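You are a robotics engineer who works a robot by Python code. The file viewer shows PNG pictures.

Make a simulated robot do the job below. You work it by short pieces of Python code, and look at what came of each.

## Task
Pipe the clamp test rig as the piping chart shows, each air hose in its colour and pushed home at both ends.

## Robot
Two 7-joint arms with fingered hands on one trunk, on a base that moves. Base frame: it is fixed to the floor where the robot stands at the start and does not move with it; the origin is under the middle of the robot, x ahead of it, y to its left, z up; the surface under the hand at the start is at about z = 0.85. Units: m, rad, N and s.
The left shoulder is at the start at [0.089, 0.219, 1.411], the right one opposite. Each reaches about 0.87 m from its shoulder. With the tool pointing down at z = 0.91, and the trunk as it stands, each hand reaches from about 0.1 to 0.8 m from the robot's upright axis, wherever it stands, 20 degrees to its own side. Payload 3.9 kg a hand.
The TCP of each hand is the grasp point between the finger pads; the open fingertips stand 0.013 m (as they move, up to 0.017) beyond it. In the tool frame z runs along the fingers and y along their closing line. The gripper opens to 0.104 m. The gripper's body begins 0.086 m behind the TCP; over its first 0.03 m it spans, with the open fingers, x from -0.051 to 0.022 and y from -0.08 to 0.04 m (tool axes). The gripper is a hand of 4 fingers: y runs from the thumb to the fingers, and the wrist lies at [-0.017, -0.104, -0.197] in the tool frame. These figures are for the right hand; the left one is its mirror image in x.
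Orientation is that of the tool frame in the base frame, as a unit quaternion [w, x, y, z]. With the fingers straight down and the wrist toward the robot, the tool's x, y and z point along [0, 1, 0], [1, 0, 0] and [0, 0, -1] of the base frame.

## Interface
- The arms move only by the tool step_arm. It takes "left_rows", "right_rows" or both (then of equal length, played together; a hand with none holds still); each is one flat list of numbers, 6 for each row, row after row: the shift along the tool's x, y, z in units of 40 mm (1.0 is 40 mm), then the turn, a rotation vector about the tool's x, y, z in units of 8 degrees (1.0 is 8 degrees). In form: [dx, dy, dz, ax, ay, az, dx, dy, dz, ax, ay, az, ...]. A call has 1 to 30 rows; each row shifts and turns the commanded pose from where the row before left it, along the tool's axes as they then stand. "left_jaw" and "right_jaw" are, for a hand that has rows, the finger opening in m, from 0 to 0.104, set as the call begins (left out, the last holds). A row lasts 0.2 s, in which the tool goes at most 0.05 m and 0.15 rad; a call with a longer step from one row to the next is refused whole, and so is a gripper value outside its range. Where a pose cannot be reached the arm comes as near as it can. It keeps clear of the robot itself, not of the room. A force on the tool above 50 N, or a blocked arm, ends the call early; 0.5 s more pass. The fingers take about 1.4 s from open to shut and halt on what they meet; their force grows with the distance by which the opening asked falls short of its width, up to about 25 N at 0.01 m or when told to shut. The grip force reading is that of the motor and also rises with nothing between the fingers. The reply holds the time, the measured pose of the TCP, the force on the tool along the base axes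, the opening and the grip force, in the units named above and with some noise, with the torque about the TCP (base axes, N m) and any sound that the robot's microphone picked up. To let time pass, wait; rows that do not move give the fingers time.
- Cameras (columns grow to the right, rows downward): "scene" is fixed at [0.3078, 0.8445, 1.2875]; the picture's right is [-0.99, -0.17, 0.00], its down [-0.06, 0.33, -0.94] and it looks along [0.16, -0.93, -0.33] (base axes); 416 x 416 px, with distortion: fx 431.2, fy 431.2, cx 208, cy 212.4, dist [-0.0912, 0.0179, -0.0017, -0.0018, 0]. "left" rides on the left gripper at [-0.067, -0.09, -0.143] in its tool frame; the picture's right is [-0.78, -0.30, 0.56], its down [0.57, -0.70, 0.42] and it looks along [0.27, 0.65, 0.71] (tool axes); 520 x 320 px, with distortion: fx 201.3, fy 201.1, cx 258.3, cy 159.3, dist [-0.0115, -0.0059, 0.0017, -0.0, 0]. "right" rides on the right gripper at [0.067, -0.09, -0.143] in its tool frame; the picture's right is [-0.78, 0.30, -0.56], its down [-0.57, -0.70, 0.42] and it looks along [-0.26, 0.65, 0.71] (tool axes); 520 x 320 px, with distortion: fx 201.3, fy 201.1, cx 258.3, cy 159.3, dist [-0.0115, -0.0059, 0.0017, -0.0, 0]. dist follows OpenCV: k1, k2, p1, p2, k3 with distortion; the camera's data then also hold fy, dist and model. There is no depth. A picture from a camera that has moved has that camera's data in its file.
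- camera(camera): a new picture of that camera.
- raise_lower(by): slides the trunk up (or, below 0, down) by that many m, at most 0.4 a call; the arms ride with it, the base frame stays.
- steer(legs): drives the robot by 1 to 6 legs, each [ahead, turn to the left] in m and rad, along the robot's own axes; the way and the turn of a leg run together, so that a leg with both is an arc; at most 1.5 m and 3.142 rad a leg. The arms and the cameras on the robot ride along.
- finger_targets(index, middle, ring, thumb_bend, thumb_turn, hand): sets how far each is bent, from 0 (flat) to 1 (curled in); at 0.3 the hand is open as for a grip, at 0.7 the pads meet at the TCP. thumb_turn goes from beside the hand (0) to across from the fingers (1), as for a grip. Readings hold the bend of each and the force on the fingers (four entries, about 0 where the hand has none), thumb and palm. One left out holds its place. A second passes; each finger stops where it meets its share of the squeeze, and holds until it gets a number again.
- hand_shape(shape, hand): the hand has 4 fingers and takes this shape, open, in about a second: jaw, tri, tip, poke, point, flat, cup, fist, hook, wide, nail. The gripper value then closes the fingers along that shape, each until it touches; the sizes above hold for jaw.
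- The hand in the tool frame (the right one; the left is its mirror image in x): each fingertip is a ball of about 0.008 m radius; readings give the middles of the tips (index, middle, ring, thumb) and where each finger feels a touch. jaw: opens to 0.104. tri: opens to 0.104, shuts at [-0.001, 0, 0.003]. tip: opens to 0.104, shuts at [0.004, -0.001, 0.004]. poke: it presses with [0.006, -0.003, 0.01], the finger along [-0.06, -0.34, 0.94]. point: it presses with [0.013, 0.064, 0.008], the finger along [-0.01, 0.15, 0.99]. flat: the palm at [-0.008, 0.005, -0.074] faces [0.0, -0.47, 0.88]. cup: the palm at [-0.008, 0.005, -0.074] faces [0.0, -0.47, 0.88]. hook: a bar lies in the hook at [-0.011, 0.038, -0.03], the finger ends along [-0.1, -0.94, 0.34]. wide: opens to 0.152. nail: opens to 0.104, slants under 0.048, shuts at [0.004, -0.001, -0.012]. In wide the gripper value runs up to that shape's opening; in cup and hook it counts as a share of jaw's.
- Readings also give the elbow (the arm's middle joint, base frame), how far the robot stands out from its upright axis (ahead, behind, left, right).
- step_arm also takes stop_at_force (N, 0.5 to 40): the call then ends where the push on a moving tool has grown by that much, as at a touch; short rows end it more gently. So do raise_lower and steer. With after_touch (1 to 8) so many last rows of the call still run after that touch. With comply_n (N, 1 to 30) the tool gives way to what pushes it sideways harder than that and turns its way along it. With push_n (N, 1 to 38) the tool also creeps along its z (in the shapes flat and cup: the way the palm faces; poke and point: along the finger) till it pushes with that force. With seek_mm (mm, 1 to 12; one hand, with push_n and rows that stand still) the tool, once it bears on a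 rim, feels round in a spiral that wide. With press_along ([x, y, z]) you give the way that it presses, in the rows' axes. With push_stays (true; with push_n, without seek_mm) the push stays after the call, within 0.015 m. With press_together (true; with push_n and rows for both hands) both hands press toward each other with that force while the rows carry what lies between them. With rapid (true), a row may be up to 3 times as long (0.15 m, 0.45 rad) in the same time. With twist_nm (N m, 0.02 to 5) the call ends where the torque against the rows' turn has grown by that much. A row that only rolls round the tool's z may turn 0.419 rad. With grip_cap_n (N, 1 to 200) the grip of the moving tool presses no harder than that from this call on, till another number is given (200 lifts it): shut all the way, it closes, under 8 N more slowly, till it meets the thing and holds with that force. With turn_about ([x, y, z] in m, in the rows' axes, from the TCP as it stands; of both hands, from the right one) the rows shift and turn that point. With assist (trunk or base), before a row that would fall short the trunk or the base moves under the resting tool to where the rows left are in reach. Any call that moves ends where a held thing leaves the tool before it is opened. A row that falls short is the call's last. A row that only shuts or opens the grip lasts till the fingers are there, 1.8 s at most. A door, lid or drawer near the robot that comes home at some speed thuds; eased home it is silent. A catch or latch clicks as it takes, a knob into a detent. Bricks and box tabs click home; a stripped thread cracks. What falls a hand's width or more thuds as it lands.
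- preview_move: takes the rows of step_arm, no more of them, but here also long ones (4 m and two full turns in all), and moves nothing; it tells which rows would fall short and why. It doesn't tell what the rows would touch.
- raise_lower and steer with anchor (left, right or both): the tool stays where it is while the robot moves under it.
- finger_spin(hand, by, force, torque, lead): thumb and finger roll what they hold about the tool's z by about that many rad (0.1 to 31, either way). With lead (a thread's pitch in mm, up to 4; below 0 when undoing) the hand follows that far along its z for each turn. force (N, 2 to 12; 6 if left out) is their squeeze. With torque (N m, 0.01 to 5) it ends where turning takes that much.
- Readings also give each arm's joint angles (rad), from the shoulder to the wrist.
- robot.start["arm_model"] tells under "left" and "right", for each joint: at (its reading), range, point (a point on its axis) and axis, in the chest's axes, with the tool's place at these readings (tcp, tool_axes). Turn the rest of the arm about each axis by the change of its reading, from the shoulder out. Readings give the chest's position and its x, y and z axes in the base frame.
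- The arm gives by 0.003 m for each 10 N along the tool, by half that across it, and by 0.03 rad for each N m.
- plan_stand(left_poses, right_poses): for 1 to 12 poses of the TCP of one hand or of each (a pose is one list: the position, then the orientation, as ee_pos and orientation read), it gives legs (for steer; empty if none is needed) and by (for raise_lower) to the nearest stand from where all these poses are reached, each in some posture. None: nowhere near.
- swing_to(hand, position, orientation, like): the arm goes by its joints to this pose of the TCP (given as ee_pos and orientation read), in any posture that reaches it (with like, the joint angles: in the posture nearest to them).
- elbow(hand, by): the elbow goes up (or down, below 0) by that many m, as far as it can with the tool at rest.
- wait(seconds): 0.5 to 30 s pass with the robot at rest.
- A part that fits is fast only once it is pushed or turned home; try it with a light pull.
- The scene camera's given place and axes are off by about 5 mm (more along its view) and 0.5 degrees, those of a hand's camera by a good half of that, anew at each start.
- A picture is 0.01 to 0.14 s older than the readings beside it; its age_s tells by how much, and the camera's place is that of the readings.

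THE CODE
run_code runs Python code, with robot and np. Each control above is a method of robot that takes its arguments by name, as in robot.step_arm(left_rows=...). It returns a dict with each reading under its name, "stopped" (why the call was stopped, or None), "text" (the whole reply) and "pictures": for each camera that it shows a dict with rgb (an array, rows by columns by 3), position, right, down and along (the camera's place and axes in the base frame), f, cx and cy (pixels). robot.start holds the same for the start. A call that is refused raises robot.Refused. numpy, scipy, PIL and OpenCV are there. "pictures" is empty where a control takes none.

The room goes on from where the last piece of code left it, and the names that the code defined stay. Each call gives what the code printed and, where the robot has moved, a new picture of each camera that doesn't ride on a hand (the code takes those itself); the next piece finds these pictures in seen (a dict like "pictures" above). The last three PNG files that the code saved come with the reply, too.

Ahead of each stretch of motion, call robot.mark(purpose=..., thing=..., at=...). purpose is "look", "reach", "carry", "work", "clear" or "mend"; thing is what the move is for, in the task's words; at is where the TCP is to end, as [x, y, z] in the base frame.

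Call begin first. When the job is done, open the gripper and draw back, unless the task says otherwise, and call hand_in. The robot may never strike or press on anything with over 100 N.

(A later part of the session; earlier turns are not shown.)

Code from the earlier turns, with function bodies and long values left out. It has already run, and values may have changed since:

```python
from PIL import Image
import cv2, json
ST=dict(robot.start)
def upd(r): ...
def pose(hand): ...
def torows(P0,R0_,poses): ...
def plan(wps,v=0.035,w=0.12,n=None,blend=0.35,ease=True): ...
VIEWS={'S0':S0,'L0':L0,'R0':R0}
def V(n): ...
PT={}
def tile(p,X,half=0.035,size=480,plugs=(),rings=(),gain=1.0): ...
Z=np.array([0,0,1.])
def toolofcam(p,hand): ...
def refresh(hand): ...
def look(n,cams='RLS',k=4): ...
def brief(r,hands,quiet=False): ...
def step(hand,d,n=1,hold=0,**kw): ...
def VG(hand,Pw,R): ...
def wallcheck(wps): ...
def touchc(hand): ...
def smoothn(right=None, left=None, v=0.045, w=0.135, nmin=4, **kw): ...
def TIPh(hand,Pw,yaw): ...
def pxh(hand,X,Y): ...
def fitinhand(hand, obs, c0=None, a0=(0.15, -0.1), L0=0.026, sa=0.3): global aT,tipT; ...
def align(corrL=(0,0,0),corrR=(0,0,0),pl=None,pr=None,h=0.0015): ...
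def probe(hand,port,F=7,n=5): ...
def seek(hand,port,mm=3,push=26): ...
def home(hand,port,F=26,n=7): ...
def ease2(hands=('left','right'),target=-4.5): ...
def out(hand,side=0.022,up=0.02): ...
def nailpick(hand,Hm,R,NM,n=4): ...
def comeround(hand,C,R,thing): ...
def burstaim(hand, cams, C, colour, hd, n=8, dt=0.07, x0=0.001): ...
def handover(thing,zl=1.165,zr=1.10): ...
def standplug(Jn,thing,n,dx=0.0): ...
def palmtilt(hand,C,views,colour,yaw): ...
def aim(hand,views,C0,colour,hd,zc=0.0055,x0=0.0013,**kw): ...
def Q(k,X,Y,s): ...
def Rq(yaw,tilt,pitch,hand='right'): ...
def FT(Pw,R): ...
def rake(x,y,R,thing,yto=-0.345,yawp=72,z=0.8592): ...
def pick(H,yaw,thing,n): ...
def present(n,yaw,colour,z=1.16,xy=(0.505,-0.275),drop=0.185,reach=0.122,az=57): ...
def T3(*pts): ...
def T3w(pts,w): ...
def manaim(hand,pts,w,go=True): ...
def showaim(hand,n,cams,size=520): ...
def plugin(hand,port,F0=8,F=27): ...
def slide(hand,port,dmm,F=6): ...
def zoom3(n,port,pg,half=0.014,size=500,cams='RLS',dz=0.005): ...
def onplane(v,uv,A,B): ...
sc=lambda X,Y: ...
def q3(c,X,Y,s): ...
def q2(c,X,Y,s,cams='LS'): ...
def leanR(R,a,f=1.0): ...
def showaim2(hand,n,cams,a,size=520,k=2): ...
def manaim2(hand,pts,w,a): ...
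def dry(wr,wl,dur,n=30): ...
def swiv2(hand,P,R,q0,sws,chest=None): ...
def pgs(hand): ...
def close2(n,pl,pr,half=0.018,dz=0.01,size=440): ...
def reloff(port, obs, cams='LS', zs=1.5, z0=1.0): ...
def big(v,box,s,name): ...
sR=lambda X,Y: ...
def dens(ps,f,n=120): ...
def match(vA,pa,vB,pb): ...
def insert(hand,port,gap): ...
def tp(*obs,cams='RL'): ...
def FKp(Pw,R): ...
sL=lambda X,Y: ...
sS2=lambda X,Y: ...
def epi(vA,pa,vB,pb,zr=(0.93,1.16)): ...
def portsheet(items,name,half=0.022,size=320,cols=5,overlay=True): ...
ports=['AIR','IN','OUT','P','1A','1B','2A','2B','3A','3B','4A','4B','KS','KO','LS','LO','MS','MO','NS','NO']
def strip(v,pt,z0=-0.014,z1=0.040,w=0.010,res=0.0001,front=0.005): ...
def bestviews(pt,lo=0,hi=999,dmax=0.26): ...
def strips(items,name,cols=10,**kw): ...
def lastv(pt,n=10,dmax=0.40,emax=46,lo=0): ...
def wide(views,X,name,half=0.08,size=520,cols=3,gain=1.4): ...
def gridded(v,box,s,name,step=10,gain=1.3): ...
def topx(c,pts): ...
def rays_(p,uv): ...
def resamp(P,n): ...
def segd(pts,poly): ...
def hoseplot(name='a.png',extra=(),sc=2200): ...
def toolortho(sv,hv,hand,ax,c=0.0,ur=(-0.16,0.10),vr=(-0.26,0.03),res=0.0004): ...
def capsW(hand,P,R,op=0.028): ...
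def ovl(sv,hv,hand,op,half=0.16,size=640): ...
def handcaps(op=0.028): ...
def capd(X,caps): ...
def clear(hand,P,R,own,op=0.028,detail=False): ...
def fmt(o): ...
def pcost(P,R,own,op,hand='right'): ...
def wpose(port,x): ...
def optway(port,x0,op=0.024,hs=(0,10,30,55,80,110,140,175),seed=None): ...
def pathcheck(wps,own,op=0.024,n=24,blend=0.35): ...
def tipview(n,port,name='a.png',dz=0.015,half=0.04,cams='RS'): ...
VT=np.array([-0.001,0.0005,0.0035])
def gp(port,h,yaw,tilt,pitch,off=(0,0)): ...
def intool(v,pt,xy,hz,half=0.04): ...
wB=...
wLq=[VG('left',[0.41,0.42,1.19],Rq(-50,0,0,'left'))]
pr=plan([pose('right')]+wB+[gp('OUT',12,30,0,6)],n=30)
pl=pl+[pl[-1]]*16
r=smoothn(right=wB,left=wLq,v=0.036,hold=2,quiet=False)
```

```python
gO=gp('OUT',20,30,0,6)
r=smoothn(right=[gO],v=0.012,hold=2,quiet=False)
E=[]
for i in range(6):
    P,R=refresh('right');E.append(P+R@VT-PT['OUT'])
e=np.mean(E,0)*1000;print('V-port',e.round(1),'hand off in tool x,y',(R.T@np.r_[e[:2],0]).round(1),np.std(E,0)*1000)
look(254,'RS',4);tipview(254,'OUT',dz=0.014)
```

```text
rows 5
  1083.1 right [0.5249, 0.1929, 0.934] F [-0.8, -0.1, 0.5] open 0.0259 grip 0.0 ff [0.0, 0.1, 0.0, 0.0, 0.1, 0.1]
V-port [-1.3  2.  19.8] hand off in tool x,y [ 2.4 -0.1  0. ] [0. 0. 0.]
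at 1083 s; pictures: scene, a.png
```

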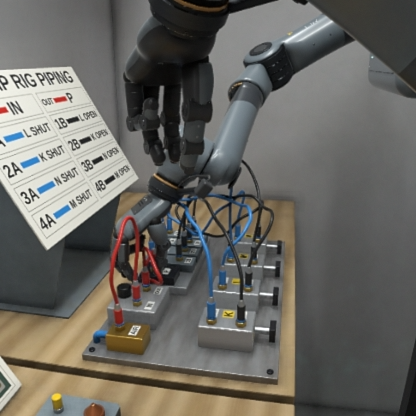

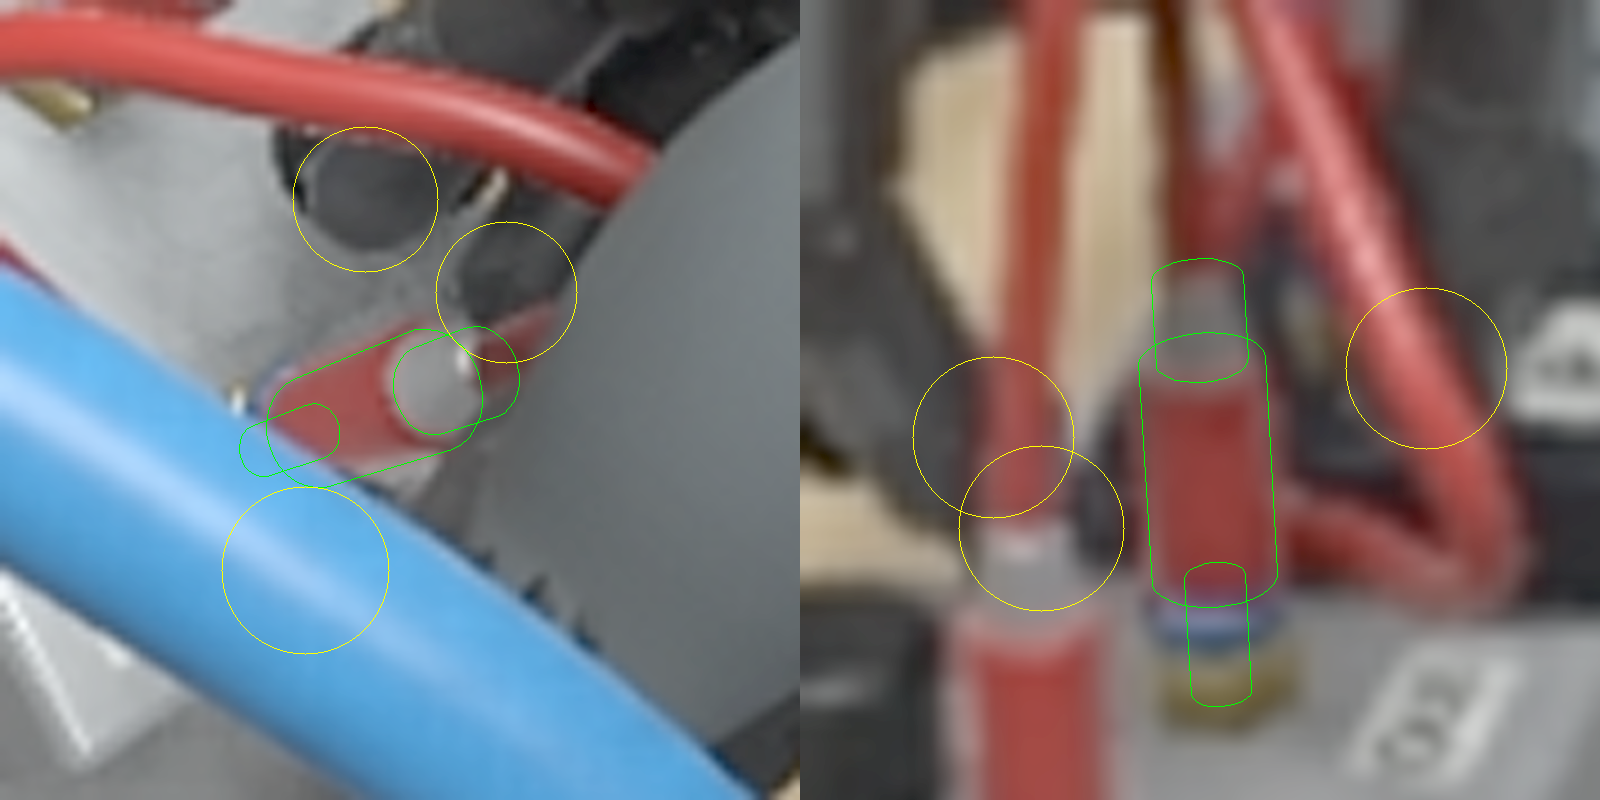

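```python
print(intool('R254','OUT',(427,379),0.0265),intool('R254','OUT',(478,358),0.0375))
print(intool('R253','OUT',(445,386),0.0265),intool('R253','OUT',(493,377),0.0375))
big('R254',(235,175,285,215),24,'a.png')
```

```text
(array([-2.2,  1.1,  3.4]), array([-0.2,  1.2, 26.5])) (array([-1.3,  0.4,  3.5]), array([-1.3,  1.7, 37.5]))
(array([0.4, 0. , 3.6]), array([ 1. ,  0.1, 26.5])) (array([ 0.2, -1.2,  3.7]), array([ 0. , -0.6, 37.5]))
at 1083 s; pictures: a.png
```

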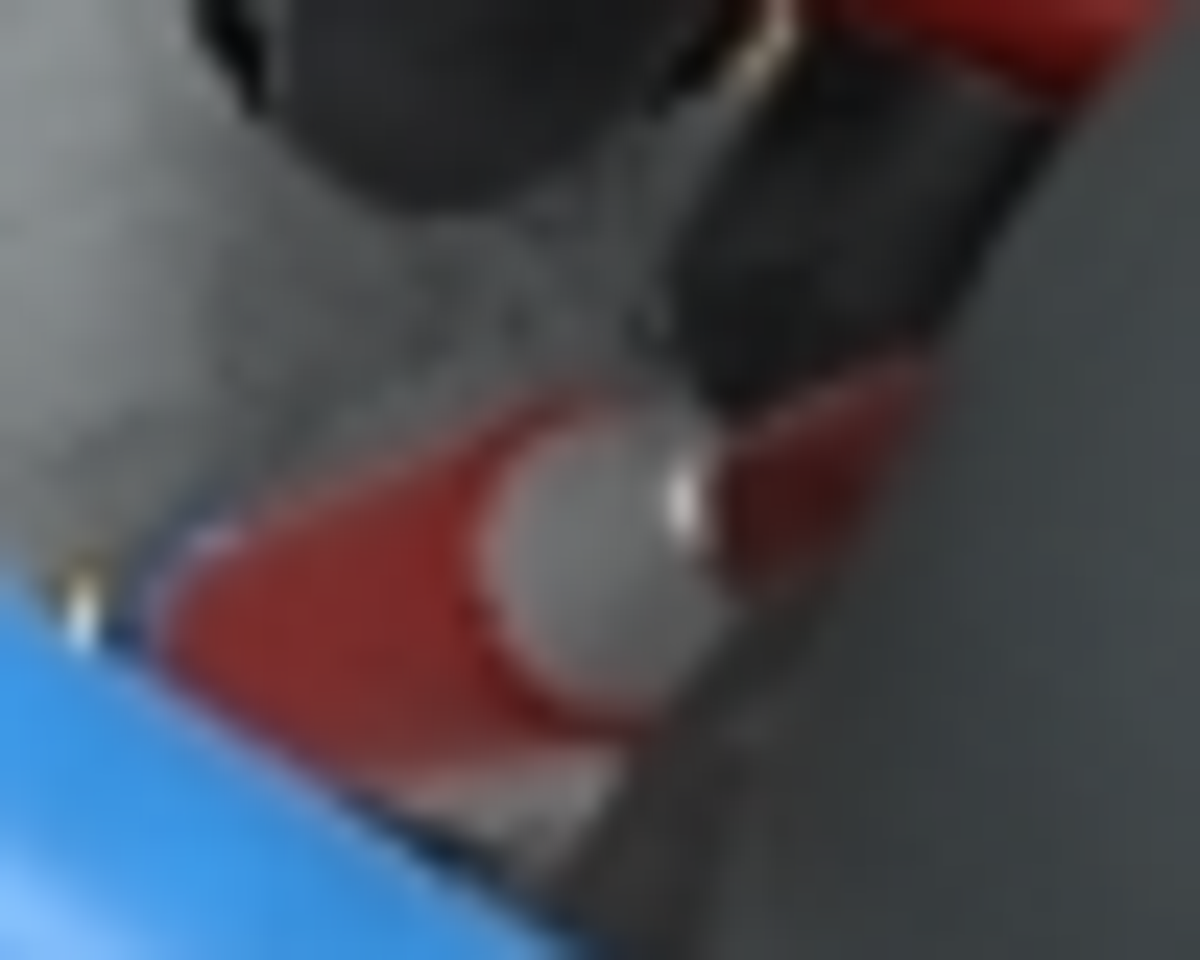

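```python
P,R=pose('right');r=step('right',-R[:,0]*0.0026,n=1,hold=2)
P,R=pose('right');e=(P+R@VT-PT['OUT'])*1000;print('V-port',e.round(1),'hand off in tool x,y',(R.T@np.r_[e[:2],0]).round(1))
look(255,'RS',4)
a=V('R254')['rgb'][183:205,255:268].astype(np.float32);B=V('R255')['rgb'].astype(np.float32)
up_=lambda x:cv2.resize(x,None,fx=8,fy=8,interpolation=cv2.INTER_CUBIC)
tpl=up_(V('R254')['rgb'][192:206,248:264].astype(np.float32));im=up_(B[186:212,242:270]);m=cv2.matchTemplate(im,tpl,cv2.TM_CCOEFF_NORMED);j,i=np.unravel_index(m.argmax(),m.shape);sh=np.array([i/8-6,j/8-6]);print('shift px',sh,m.max())
p=V('R255');P,R=toolofcam(VIEWS['R255'],'right');g=tile(V('R254'),PT['OUT']+Z*0.02,half=0.04,size=800)[1]
uv=np.array([427,379])/g[2]+g[:2]-0.5+sh;d=rays_(p,[uv])[0];o=np.array(p['position']);X=o+d*((PT['OUT'][2]+0.0265-o[2])/d[2]);X[2]=(P+R@VT)[2];print('plug in tool',(R.T@(X-P)*1000).round(1))
tipview(255,'OUT',dz=0.014)
```

```text
1083.8 right [0.5273, 0.192, 0.9328] F [0.4, 0.1, 0.4] open 0.0259 grip 0.0 ff [0.0, 0.0, 0.0, 0.1, 0.1, 0.0]
V-port [ 1.2 -0.9 17.9] hand off in tool x,y [-1.4  0.6 -0.1]
shift px [-3. -1.] 0.9493473
plug in tool [ 1.7 -0.7  3.6]
at 1084 s; pictures: scene, a.png
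```

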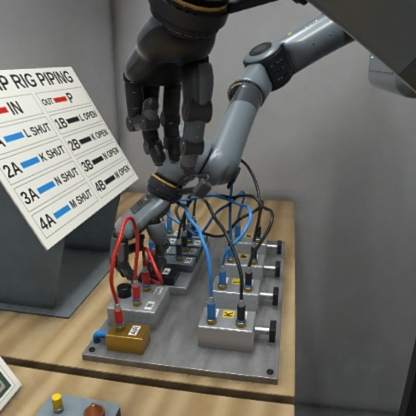

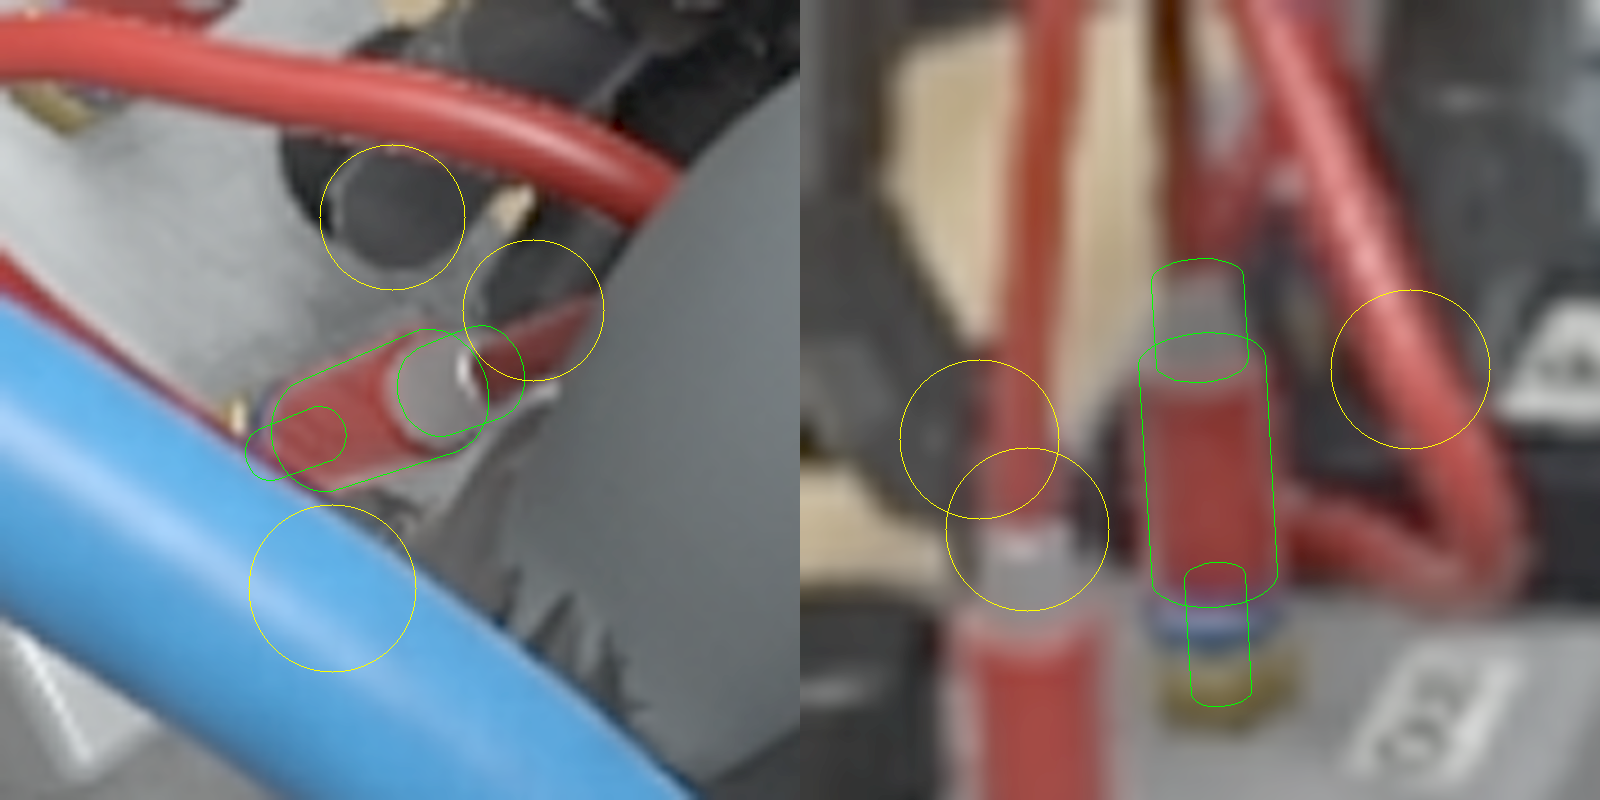

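```python
P,R=pose('right');r=step('right',R[:,0]*0.0011,n=1,hold=3,right_jaw=0.0,grip_cap_n=20)
print(ST['right_mean force'],ST['right_wrist_torque'],ST['right_fingertips'],ST['right_touch'])
try: print((touchc('right')*1000).round(1))
except Exception as e: print(e)
look(256,'RS',3);tipview(256,'OUT',dz=0.014)
```

```text
1085.1 right [0.5273, 0.1923, 0.9333] F [1.5, 0.0, 0.8] open 0.0069 grip 13.2 ff [0.0, 1.1, 0.1, 0.0, 0.7, 0.0]
[0.09, 0.14, 0.05] [0.02, 0.01, 0.0] [[0.0078, 0.0112, 0.0045], [-0.0105, 0.0083, 0.0036], [-0.0297, -0.0065, -0.0537], [0.0004, -0.014, 0.0027]] [None, [-0.0062, 0.0034, 0.0048], None, [0.0007, -0.0054, 0.0019]]
[-2.8 -1.   3.4]
at 1085 s; pictures: scene, a.png
```

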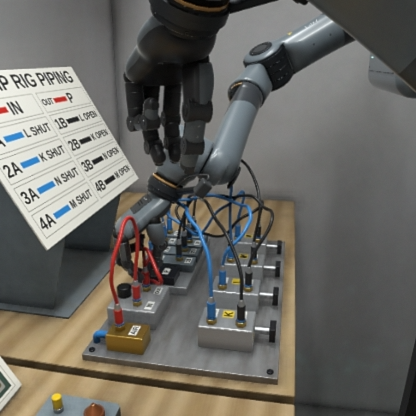

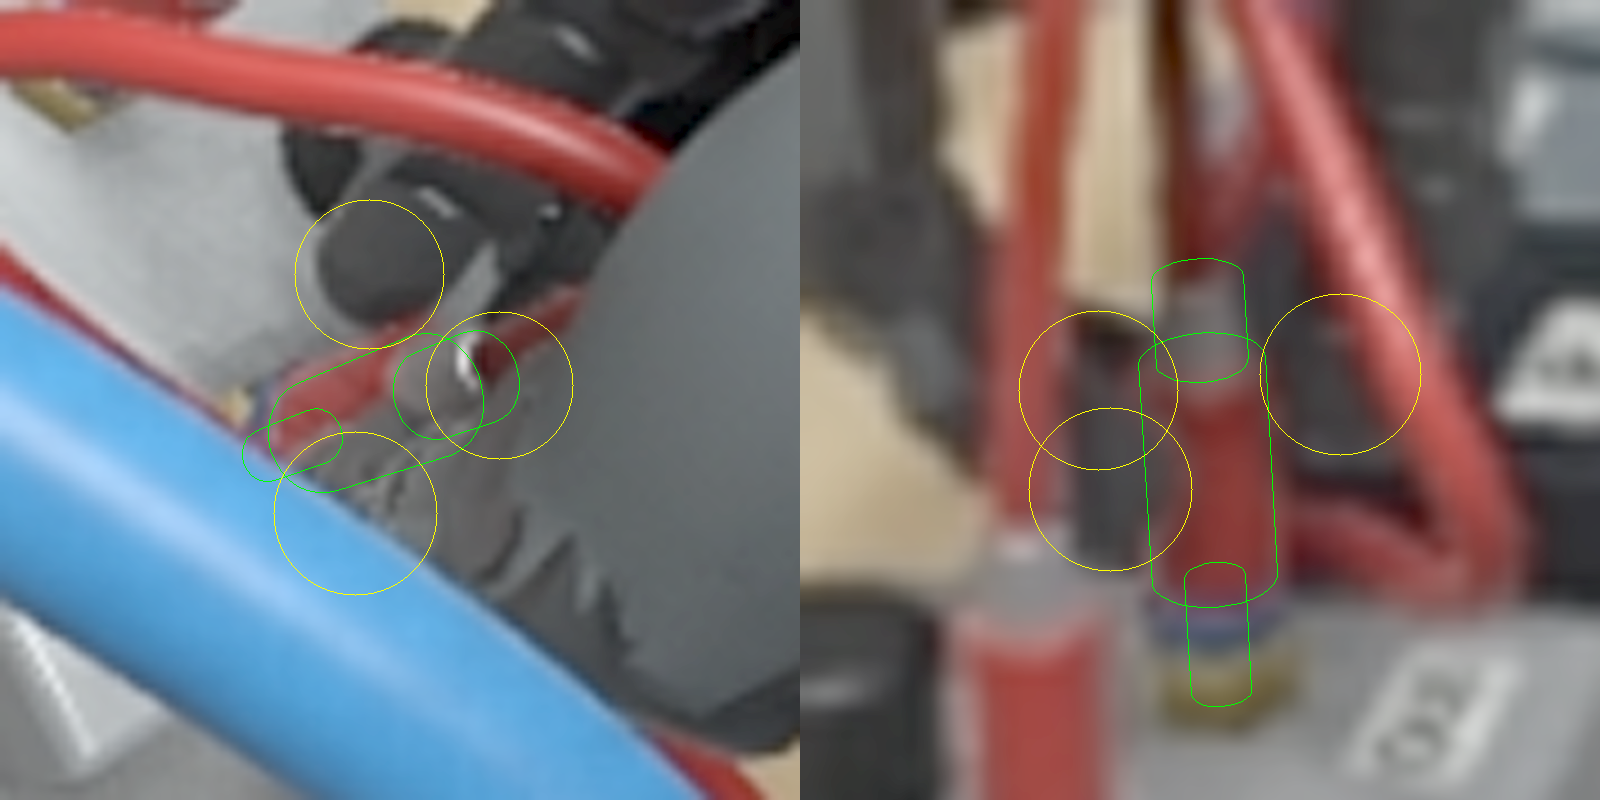

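```python
r=upd(robot.step_arm(right_rows=[0]*6*3,right_jaw=0.0));brief(r,('right',))
print(ST['right_mean force'],ST['right_wrist_torque'],ST['right_fingertips'],ST['right_touch'],(touchc('right')*1000).round(1))
look(257,'RS',3);tipview(257,'OUT',dz=0.014)
```

```text
1086.2 right [0.5267, 0.1914, 0.9337] F [-0.7, -0.5, 0.2] open 0.0052 grip 13.9 ff [7.1, 6.1, 0.1, 0.0, 12.4, 0.0]
[-1.15, -0.67, -0.21] [0.04, -0.02, -0.02] [[0.0082, 0.0108, 0.0044], [-0.0109, 0.0066, 0.0023], [-0.0306, -0.0061, -0.0629], [0.0003, -0.0103, 0.0021]] [[0.0041, 0.006, 0.0038], [-0.0056, 0.0051, 0.0039], None, [0.0002, -0.0052, 0.0022]] [-0.4  1.3  3.3]
at 1086 s; pictures: scene, a.png
```

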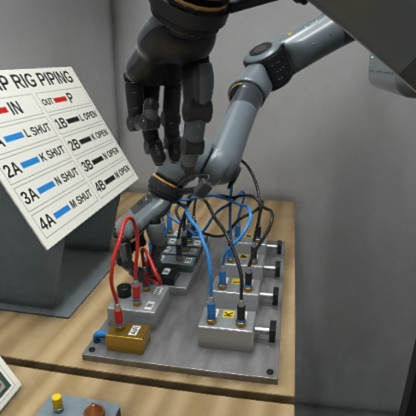

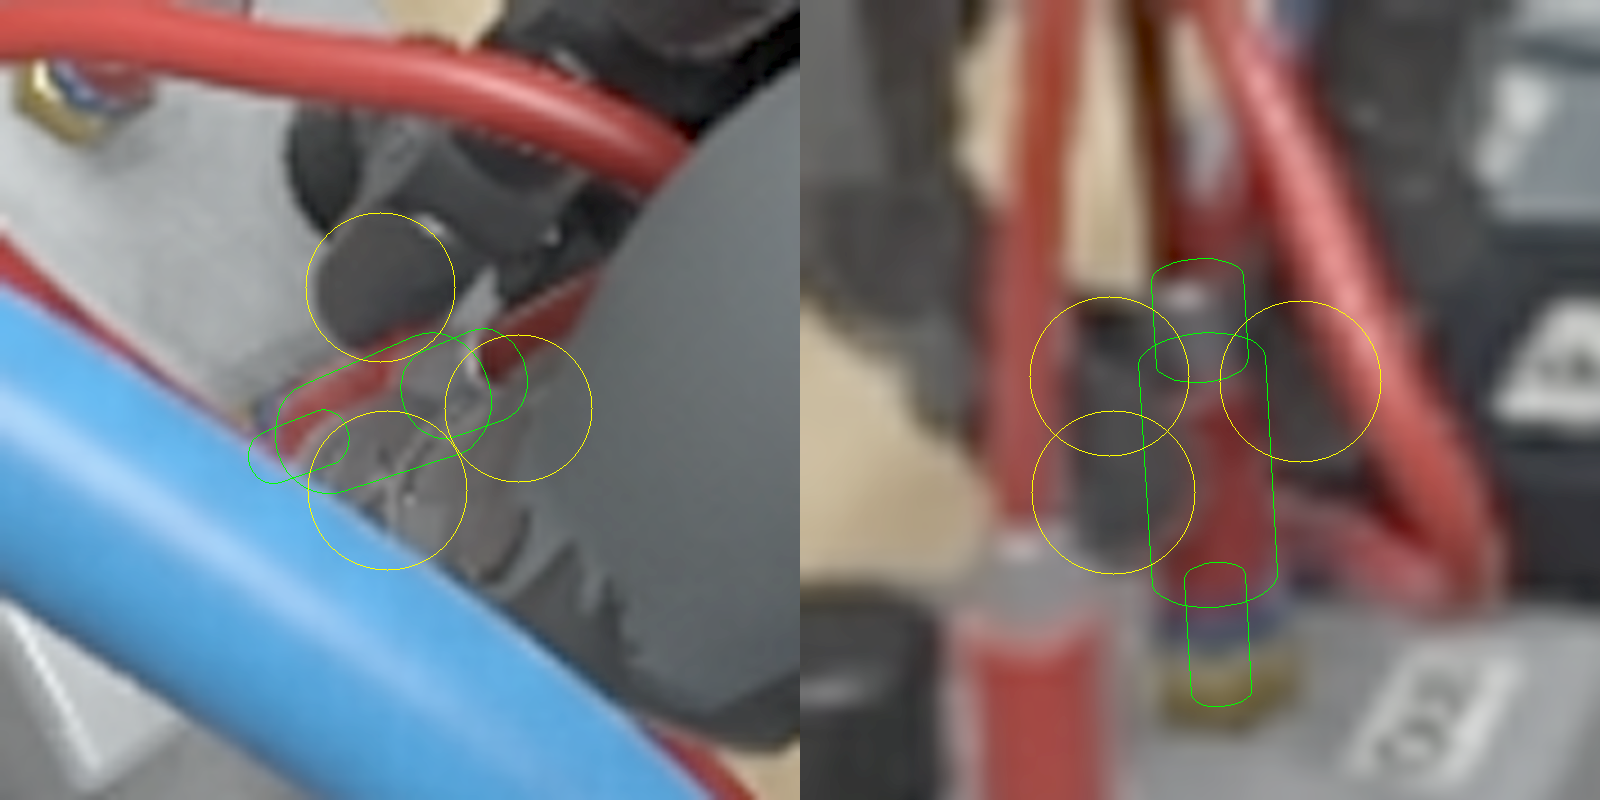

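```python
P,R=refresh('right');robot.mark(purpose='mend',thing='red hose plug pushed home in OUT',at=[float(x) for x in P-Z*0.002])
z0=P[2];aT=R.T@(-Z)
r=upd(robot.step_arm(right_rows=[0.0009/0.04,0,0,0,0,0]+[0]*6*6,push_n=25,press_along=[float(x) for x in aT]));brief(r,('right',))
P,R=refresh('right');print('dz',round((P[2]-z0)*1000,1),'mean F',ST['right_mean force'],ST['right_wrist_torque']);print(ST['right_fingertips'],ST['right_touch'])
look(258,'RS',8);strips([('S150','OUT'),('S237','OUT'),('S256','OUT'),('S257','OUT'),('S258','OUT'),('S258','IN')],'a.png',cols=6,z1=0.044);tipview(258,'OUT',name='b.png',dz=0.0125)
```

```text
1087.9 right [0.5264, 0.192, 0.9293] F [-1.8, -4.7, 22.7] open 0.0048 grip 20.5 ff [12.8, 15.5, 0.0, 0.0, 22.6, 0.1]
dz -5.0 mean F [-1.4, -4.18, 19.33] [-0.03, 0.01, 0.01]
[[0.0082, 0.0089, 0.0025], [-0.0108, 0.0043, 0.0011], [-0.0298, -0.0043, -0.0637], [-0.0004, -0.0106, 0.003]] [[0.0041, 0.0055, 0.0028], [-0.0061, 0.0017, 0.0043], None, [0.0001, -0.006, 0.0019]]
at 1088 s; pictures: scene, a.png, b.png
```

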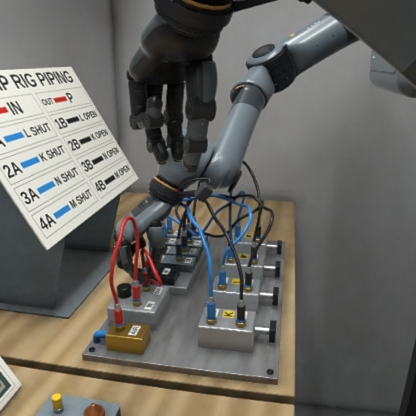

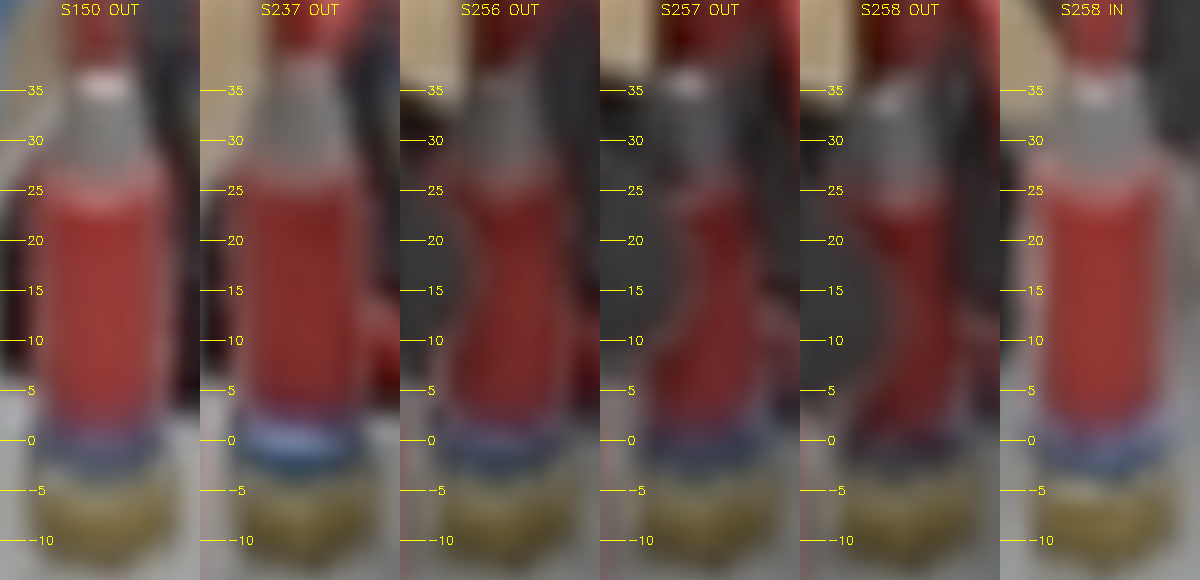

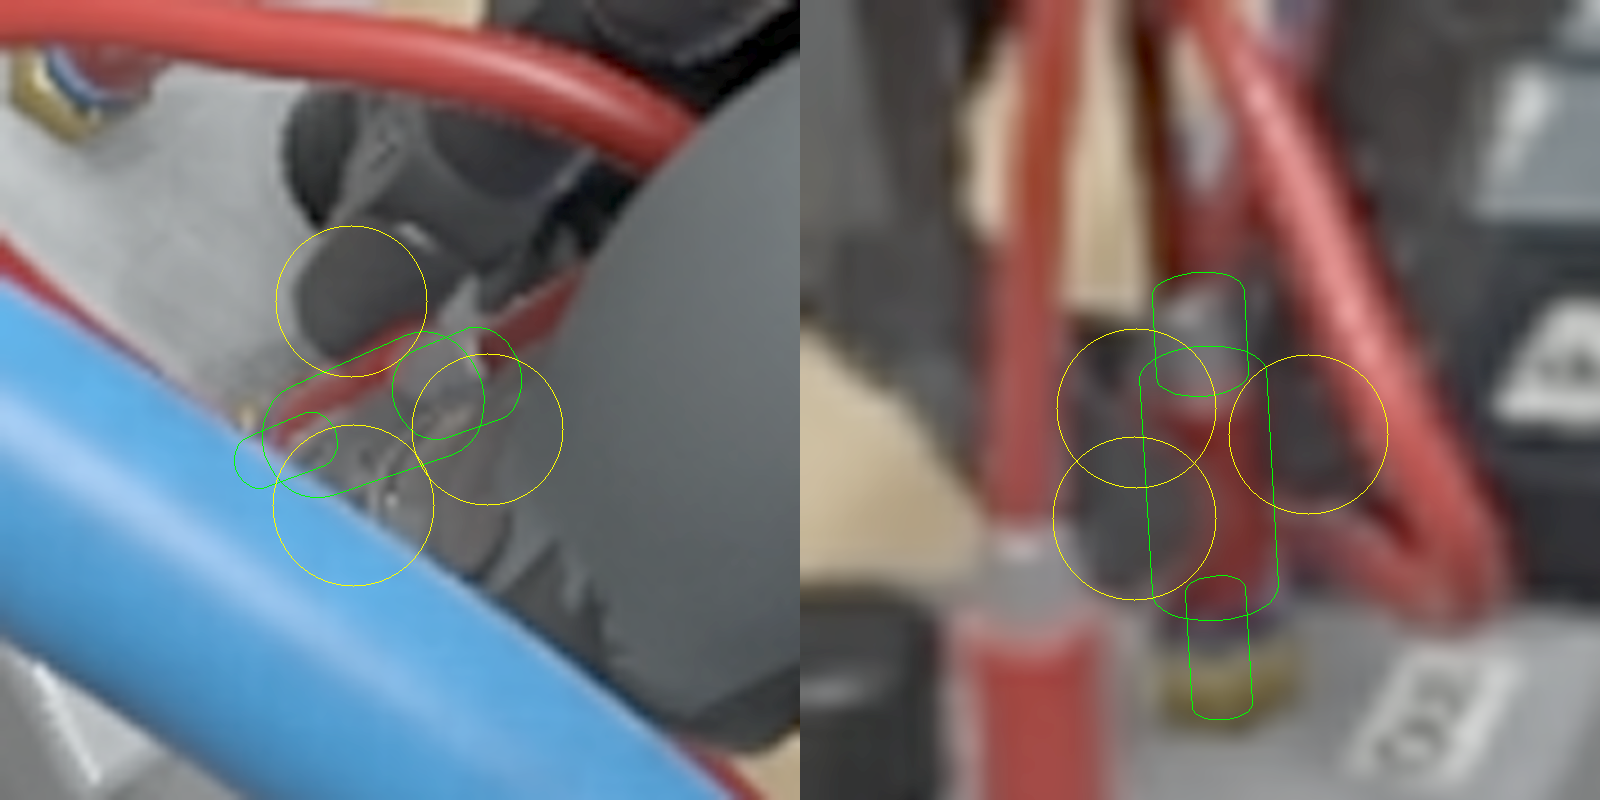

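```python
F=float(ST['right_force'][2])
r=step('right',[0,-0.001,0.012],n=1,hold=2);F2=(ST['right_mean force'][2]+ST['right_force'][2])/2;print(F2)
d=float(np.clip((F2+3.0)/1.6,0,5.5))
if d>0.6 and 'pop' not in r['text']:
    r=step('right',[0,0,d/1000],n=1,hold=2);print(d,ST['right_mean force'])
look(259,'RLS',8);strips([('S150','OUT'),('S237','OUT'),('S258','OUT'),('S259','OUT'),('S259','IN')],'a.png',cols=5,z1=0.044)
big('S259',(100,140,260,330),6,'b.png');big('R259',(0,0,520,320),3,'c.png')
```

```text
1089.0 right [0.5254, 0.1926, 0.9291] F [-0.9, -0.7, 2.2] open 0.0031 grip 19.7 ff [9.9, 10.4, 0.0, 0.1, 14.3, 0.0]
2.4450000000000003
  1090.0 right [0.5252, 0.1924, 0.9296] F [-1.6, -0.6, 0.5] open 0.0036 grip 15.2 ff [8.7, 9.3, 0.0, 0.0, 13.4, 0.0]
3.403125 [-1.21, -0.99, 0.0]
at 1090 s; pictures: scene, a.png, b.png, c.png
```

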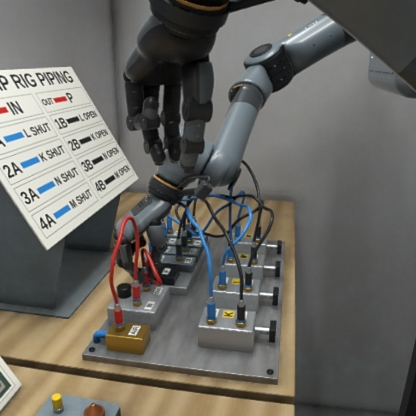

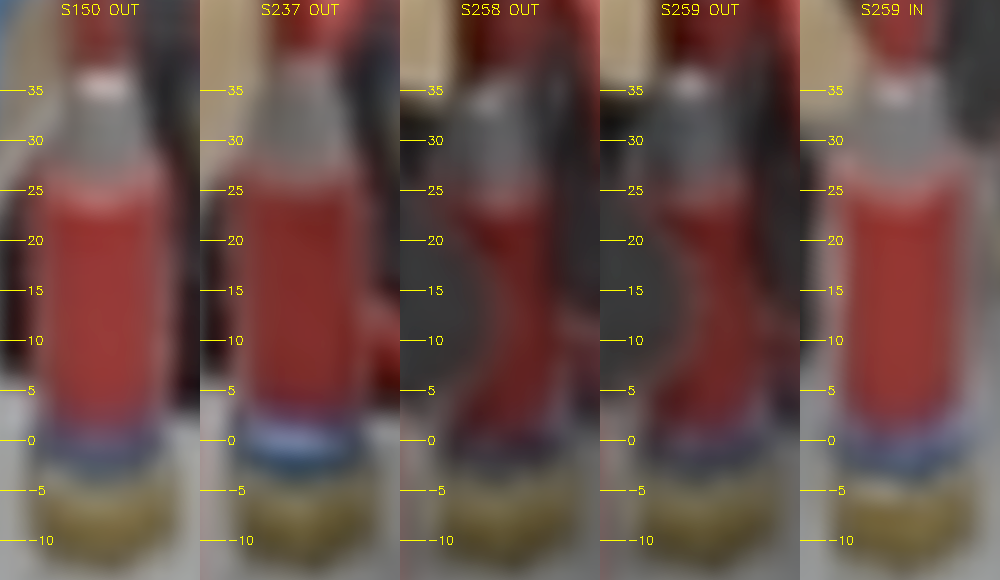

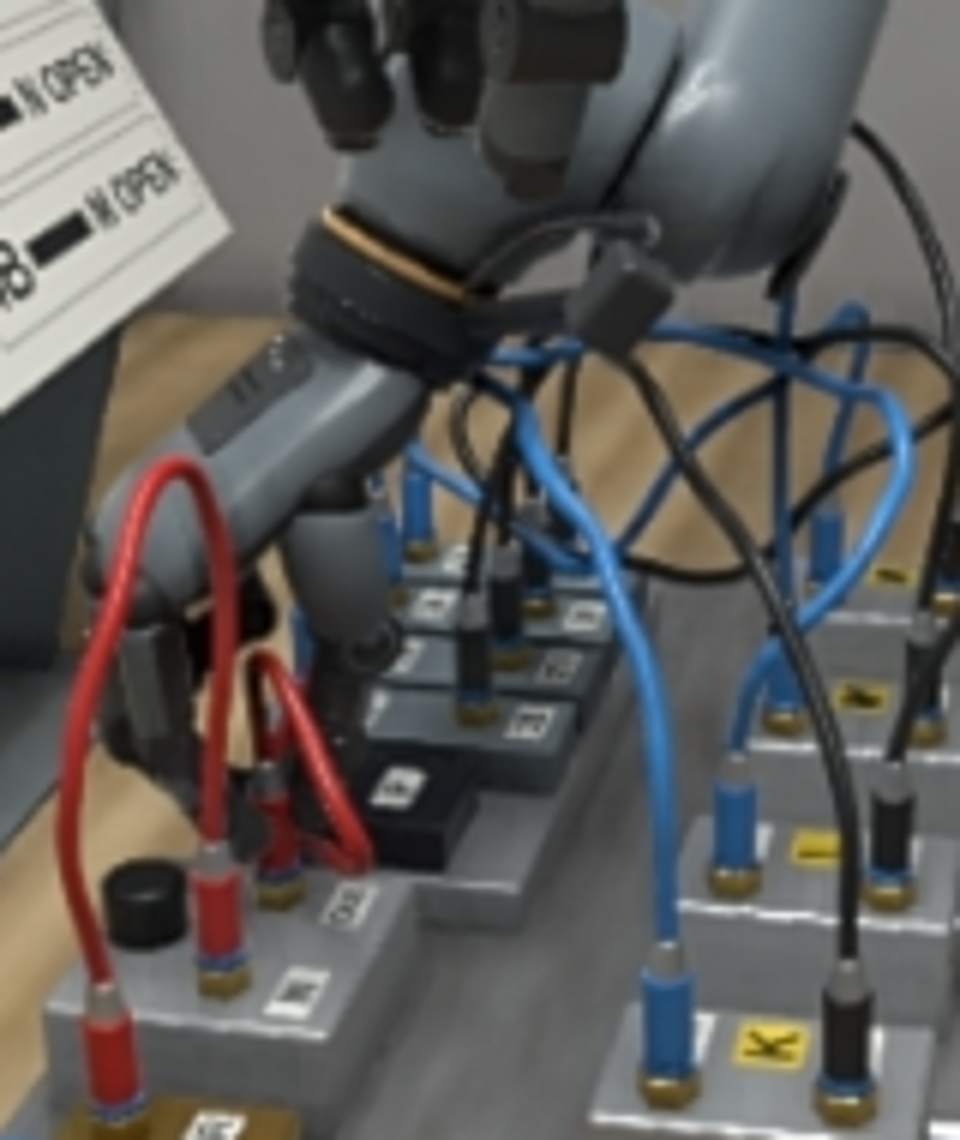

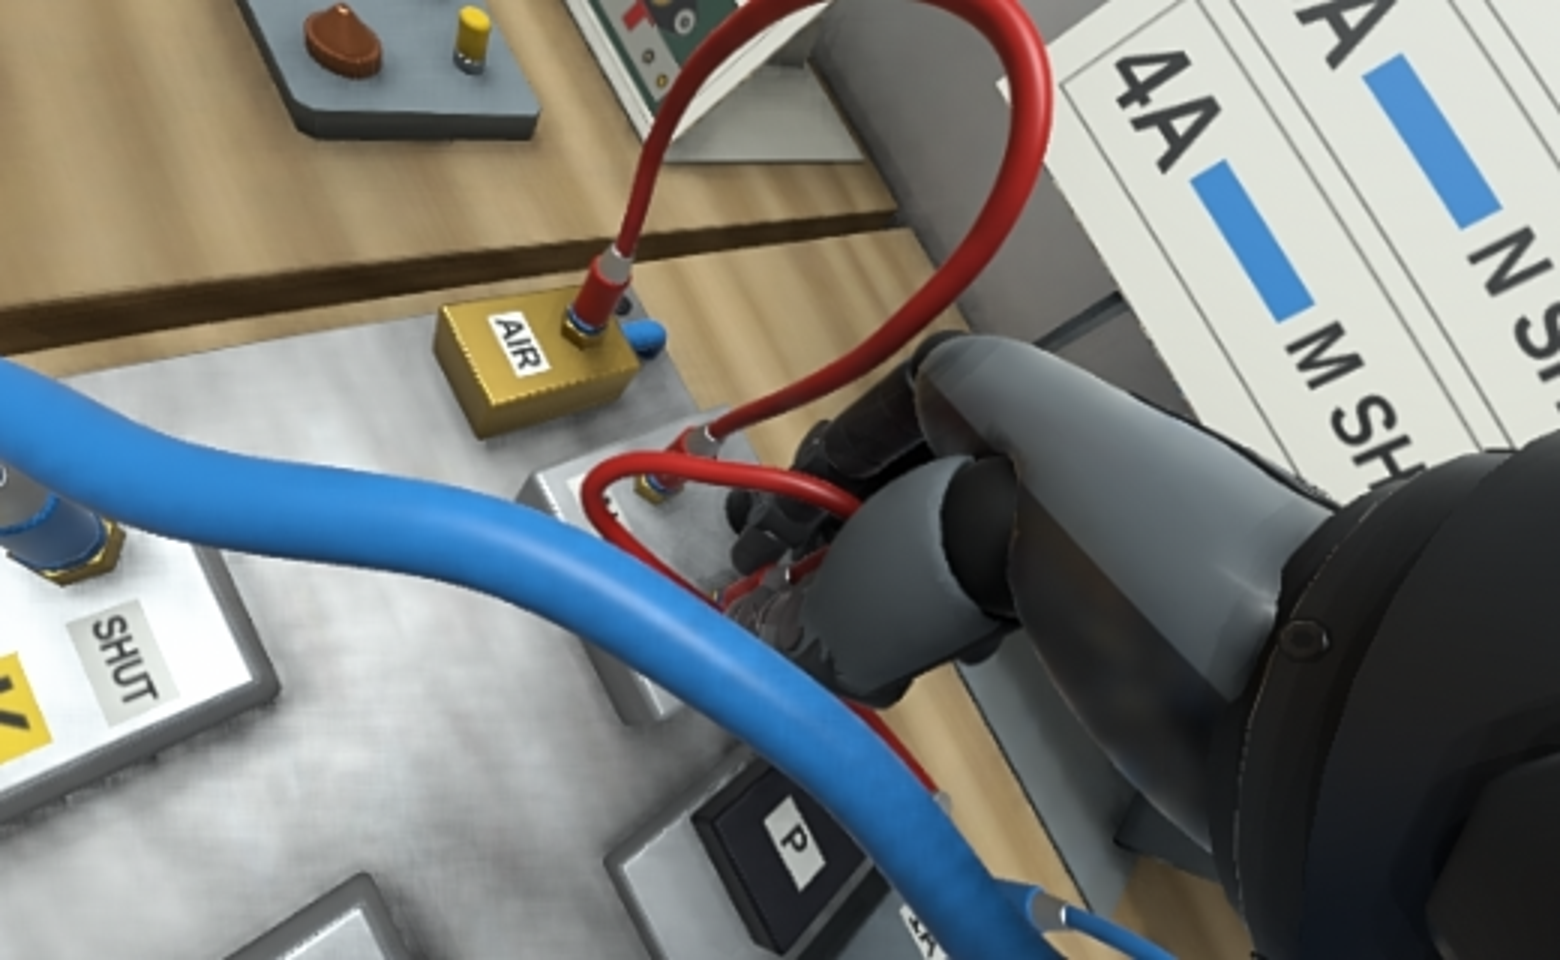

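```python
r=step('right',[0,0,0.0026],n=1,hold=2);print(ST['right_mean force'],ST['right_fingertips'])
look(260,'RS',8);strips([('S150','OUT'),('S237','OUT'),('S259','OUT'),('S260','OUT'),('S260','IN')],'a.png',cols=5,z1=0.044)
wC=[gp('OUT',45,30,0,6,(0,-1)),gp('OUT',80,30,-1,6,(-2,-2)),gp('OUT',135,30,-1,5,(-3,-3)),VG('right',[0.50,0.12,1.15],Rq(32,0,2)),VG('right',[0.45,-0.12,1.19],Rq(35,0,0))]
pathcheck(wC,'OUT',0.026,n=20)
```

```text
1090.9 right [0.5262, 0.1915, 0.9314] F [-2.1, -1.6, -2.2] open 0.0036 grip 19.7 ff [10.6, 9.9, 0.0, 0.0, 16.0, 0.0]
[-1.46, -0.75, -1.73] [[0.008, 0.01, 0.0043], [-0.0104, 0.0052, 0.0014], [-0.0298, -0.0043, -0.0637], [-0.0003, -0.0099, 0.0028]]
[525. 192. 944.] plug 20(IN) own 8 chart 57 low 0.929 knob 14 
[523. 191. 995.] plug 42(IN) own 35 chart 62 low 0.981 knob 63 
[ 521.  188. 1046.] plug 89(IN) own 84 chart 85 low 1.032 knob 114 
[ 513.  163. 1090.] plug 134(P) own 127 chart 112 low 1.077 knob 162 
[ 503.  135. 1132.] plug 169(P) own 173 chart 139 low 1.119 knob 210 
[ 492.   92. 1158.] plug 196(P) own 211 chart 160 low 1.145 knob 251 
[ 481.   43. 1167.] plug 204(1B) own 242 chart 173 low 1.155 knob 283 
[ 471.   -7. 1175.] plug 213(2B) own 278 chart 186 low 1.163 knob 319 
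[ 461.  -56. 1184.] plug 222(3B) own 318 chart 198 low 1.171 knob 359 
[ 450. -106. 1192.] plug 232(4B) own 361 chart 211 low 1.180 knob 401 
[ 448. -119. 1194.] plug 235(4B) own 372 chart 214 low 1.182 knob 412 
  worst elbow y -0.489 wrist y -0.192 reach 0.297 0.585
every row is in reach
right fingertips at the last pose, as now bent (base frame): [[0.451, -0.106, 1.193], [0.458, -0.124, 1.195], [0.461, -0.145, 1.261], [0.439, -0.124, 1.194]]
at 1091 s; pictures: scene, a.png
```

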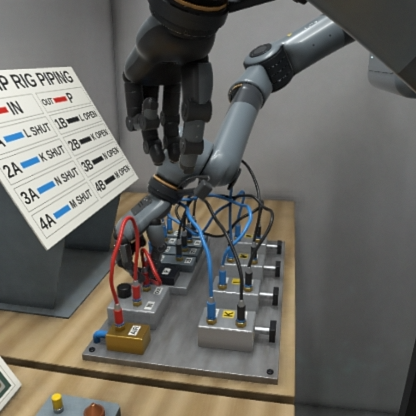

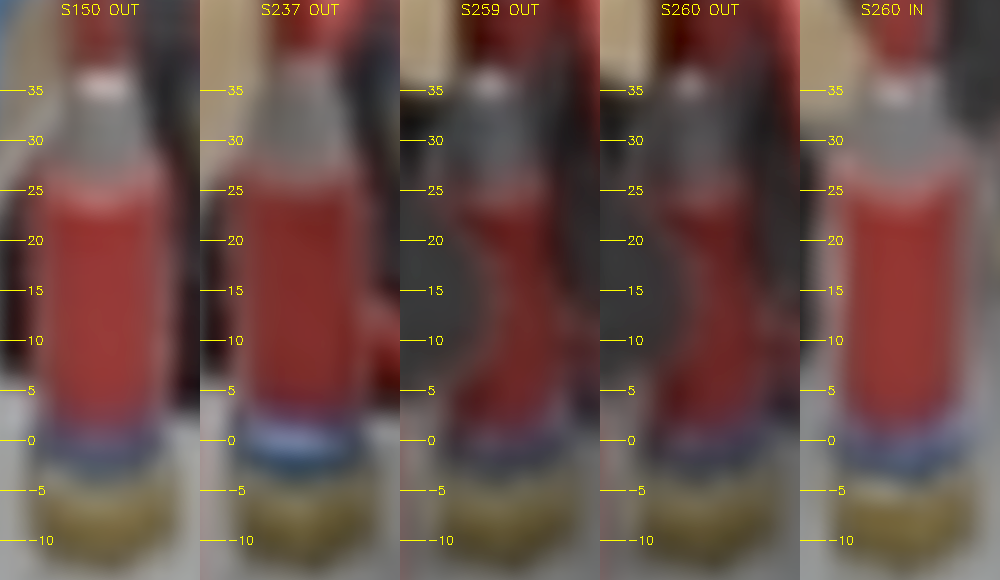

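```python
wC=[gp('OUT',45,30,0,6,(0,-1)),gp('OUT',80,30,-1,6,(-2,-2)),gp('OUT',135,30,-1,5,(-3,-3)),VG('right',[0.51,0.14,1.14],Rq(30,0,2)),VG('right',[0.48,0.0,1.19],Rq(25,0,0))]
wy=wallcheck(wC)
assert wy>-0.46
robot.mark(purpose='clear',thing='hoses of the clamp test rig',at=[float(x) for x in wC[-1][0]])
r=upd(robot.step_arm(right_rows=[0]*6,right_jaw=0.026));brief(r,('right',));refresh('right')
Dn=[pose('right')]+plan([pose('right')]+wC,n=400,ease=False);n=20;t=np.arange(1,n+1)/n;s=t-np.sin(2*np.pi*t)/(2*np.pi);ps=[Dn[int(round(a*400))] for a in s]
rows=torows(*pose('right'),ps);k=next(i for i,p in enumerate(ps) if p[0][2]>1.10)+1;print(k,np.linalg.norm(np.array(rows).reshape(-1,6)[:,:3],axis=1).max()*0.04)
r=upd(robot.step_arm(right_rows=rows[:6*k]));brief(r,('right',))
if not r['stopped'] and 'pop' not in r['text']:
    r=upd(robot.step_arm(right_rows=rows[6*k:]+[0.]*12,right_jaw=0.07,left_rows=[0.]*6*(n-k+2),left_jaw=0.07));brief(r,('right','left'))
look(261,'RLS',16)
ims=[strip('S261',p) for p in ports]
Image.fromarray(np.vstack([np.hstack(ims[:10]),np.hstack(ims[10:])])).save('b.png')
big('S261',(70,140,300,390),5,'a.png');big('R261',(0,0,520,320),3,'c.png')
```

```text
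worst elbow y -0.394 wrist y -0.058 reach 0.355 0.586
  1092.4 right [0.5264, 0.1925, 0.9349] F [-0.2, -0.5, 0.3] open 0.0259 grip 0.1 ff [0.1, 0.0, 0.0, 0.0, 0.1, 0.0]
10 0.03690595150275352
  1094.9 right [0.5123, 0.1558, 1.113] F [0.3, 0.0, -0.2] open 0.0261 grip 0.0 ff [0.0, 0.0, 0.0, 0.0, 0.0, 0.0]
  1097.4 right [0.4796, 0.0002, 1.194] F [0.6, -0.2, 0.4] open 0.0708 grip 0.0 ff [0.1, 0.0, 0.0, 0.1, 0.1, 0.0]
  1097.4 left [0.4074, 0.418, 1.1926] F [0.1, -0.5, -0.1] open 0.0668 grip 0.1 ff [0.0, 0.1, 0.1, 0.0, 0.1, 0.0]
at 1097 s; pictures: scene, b.png, a.png, c.png
```

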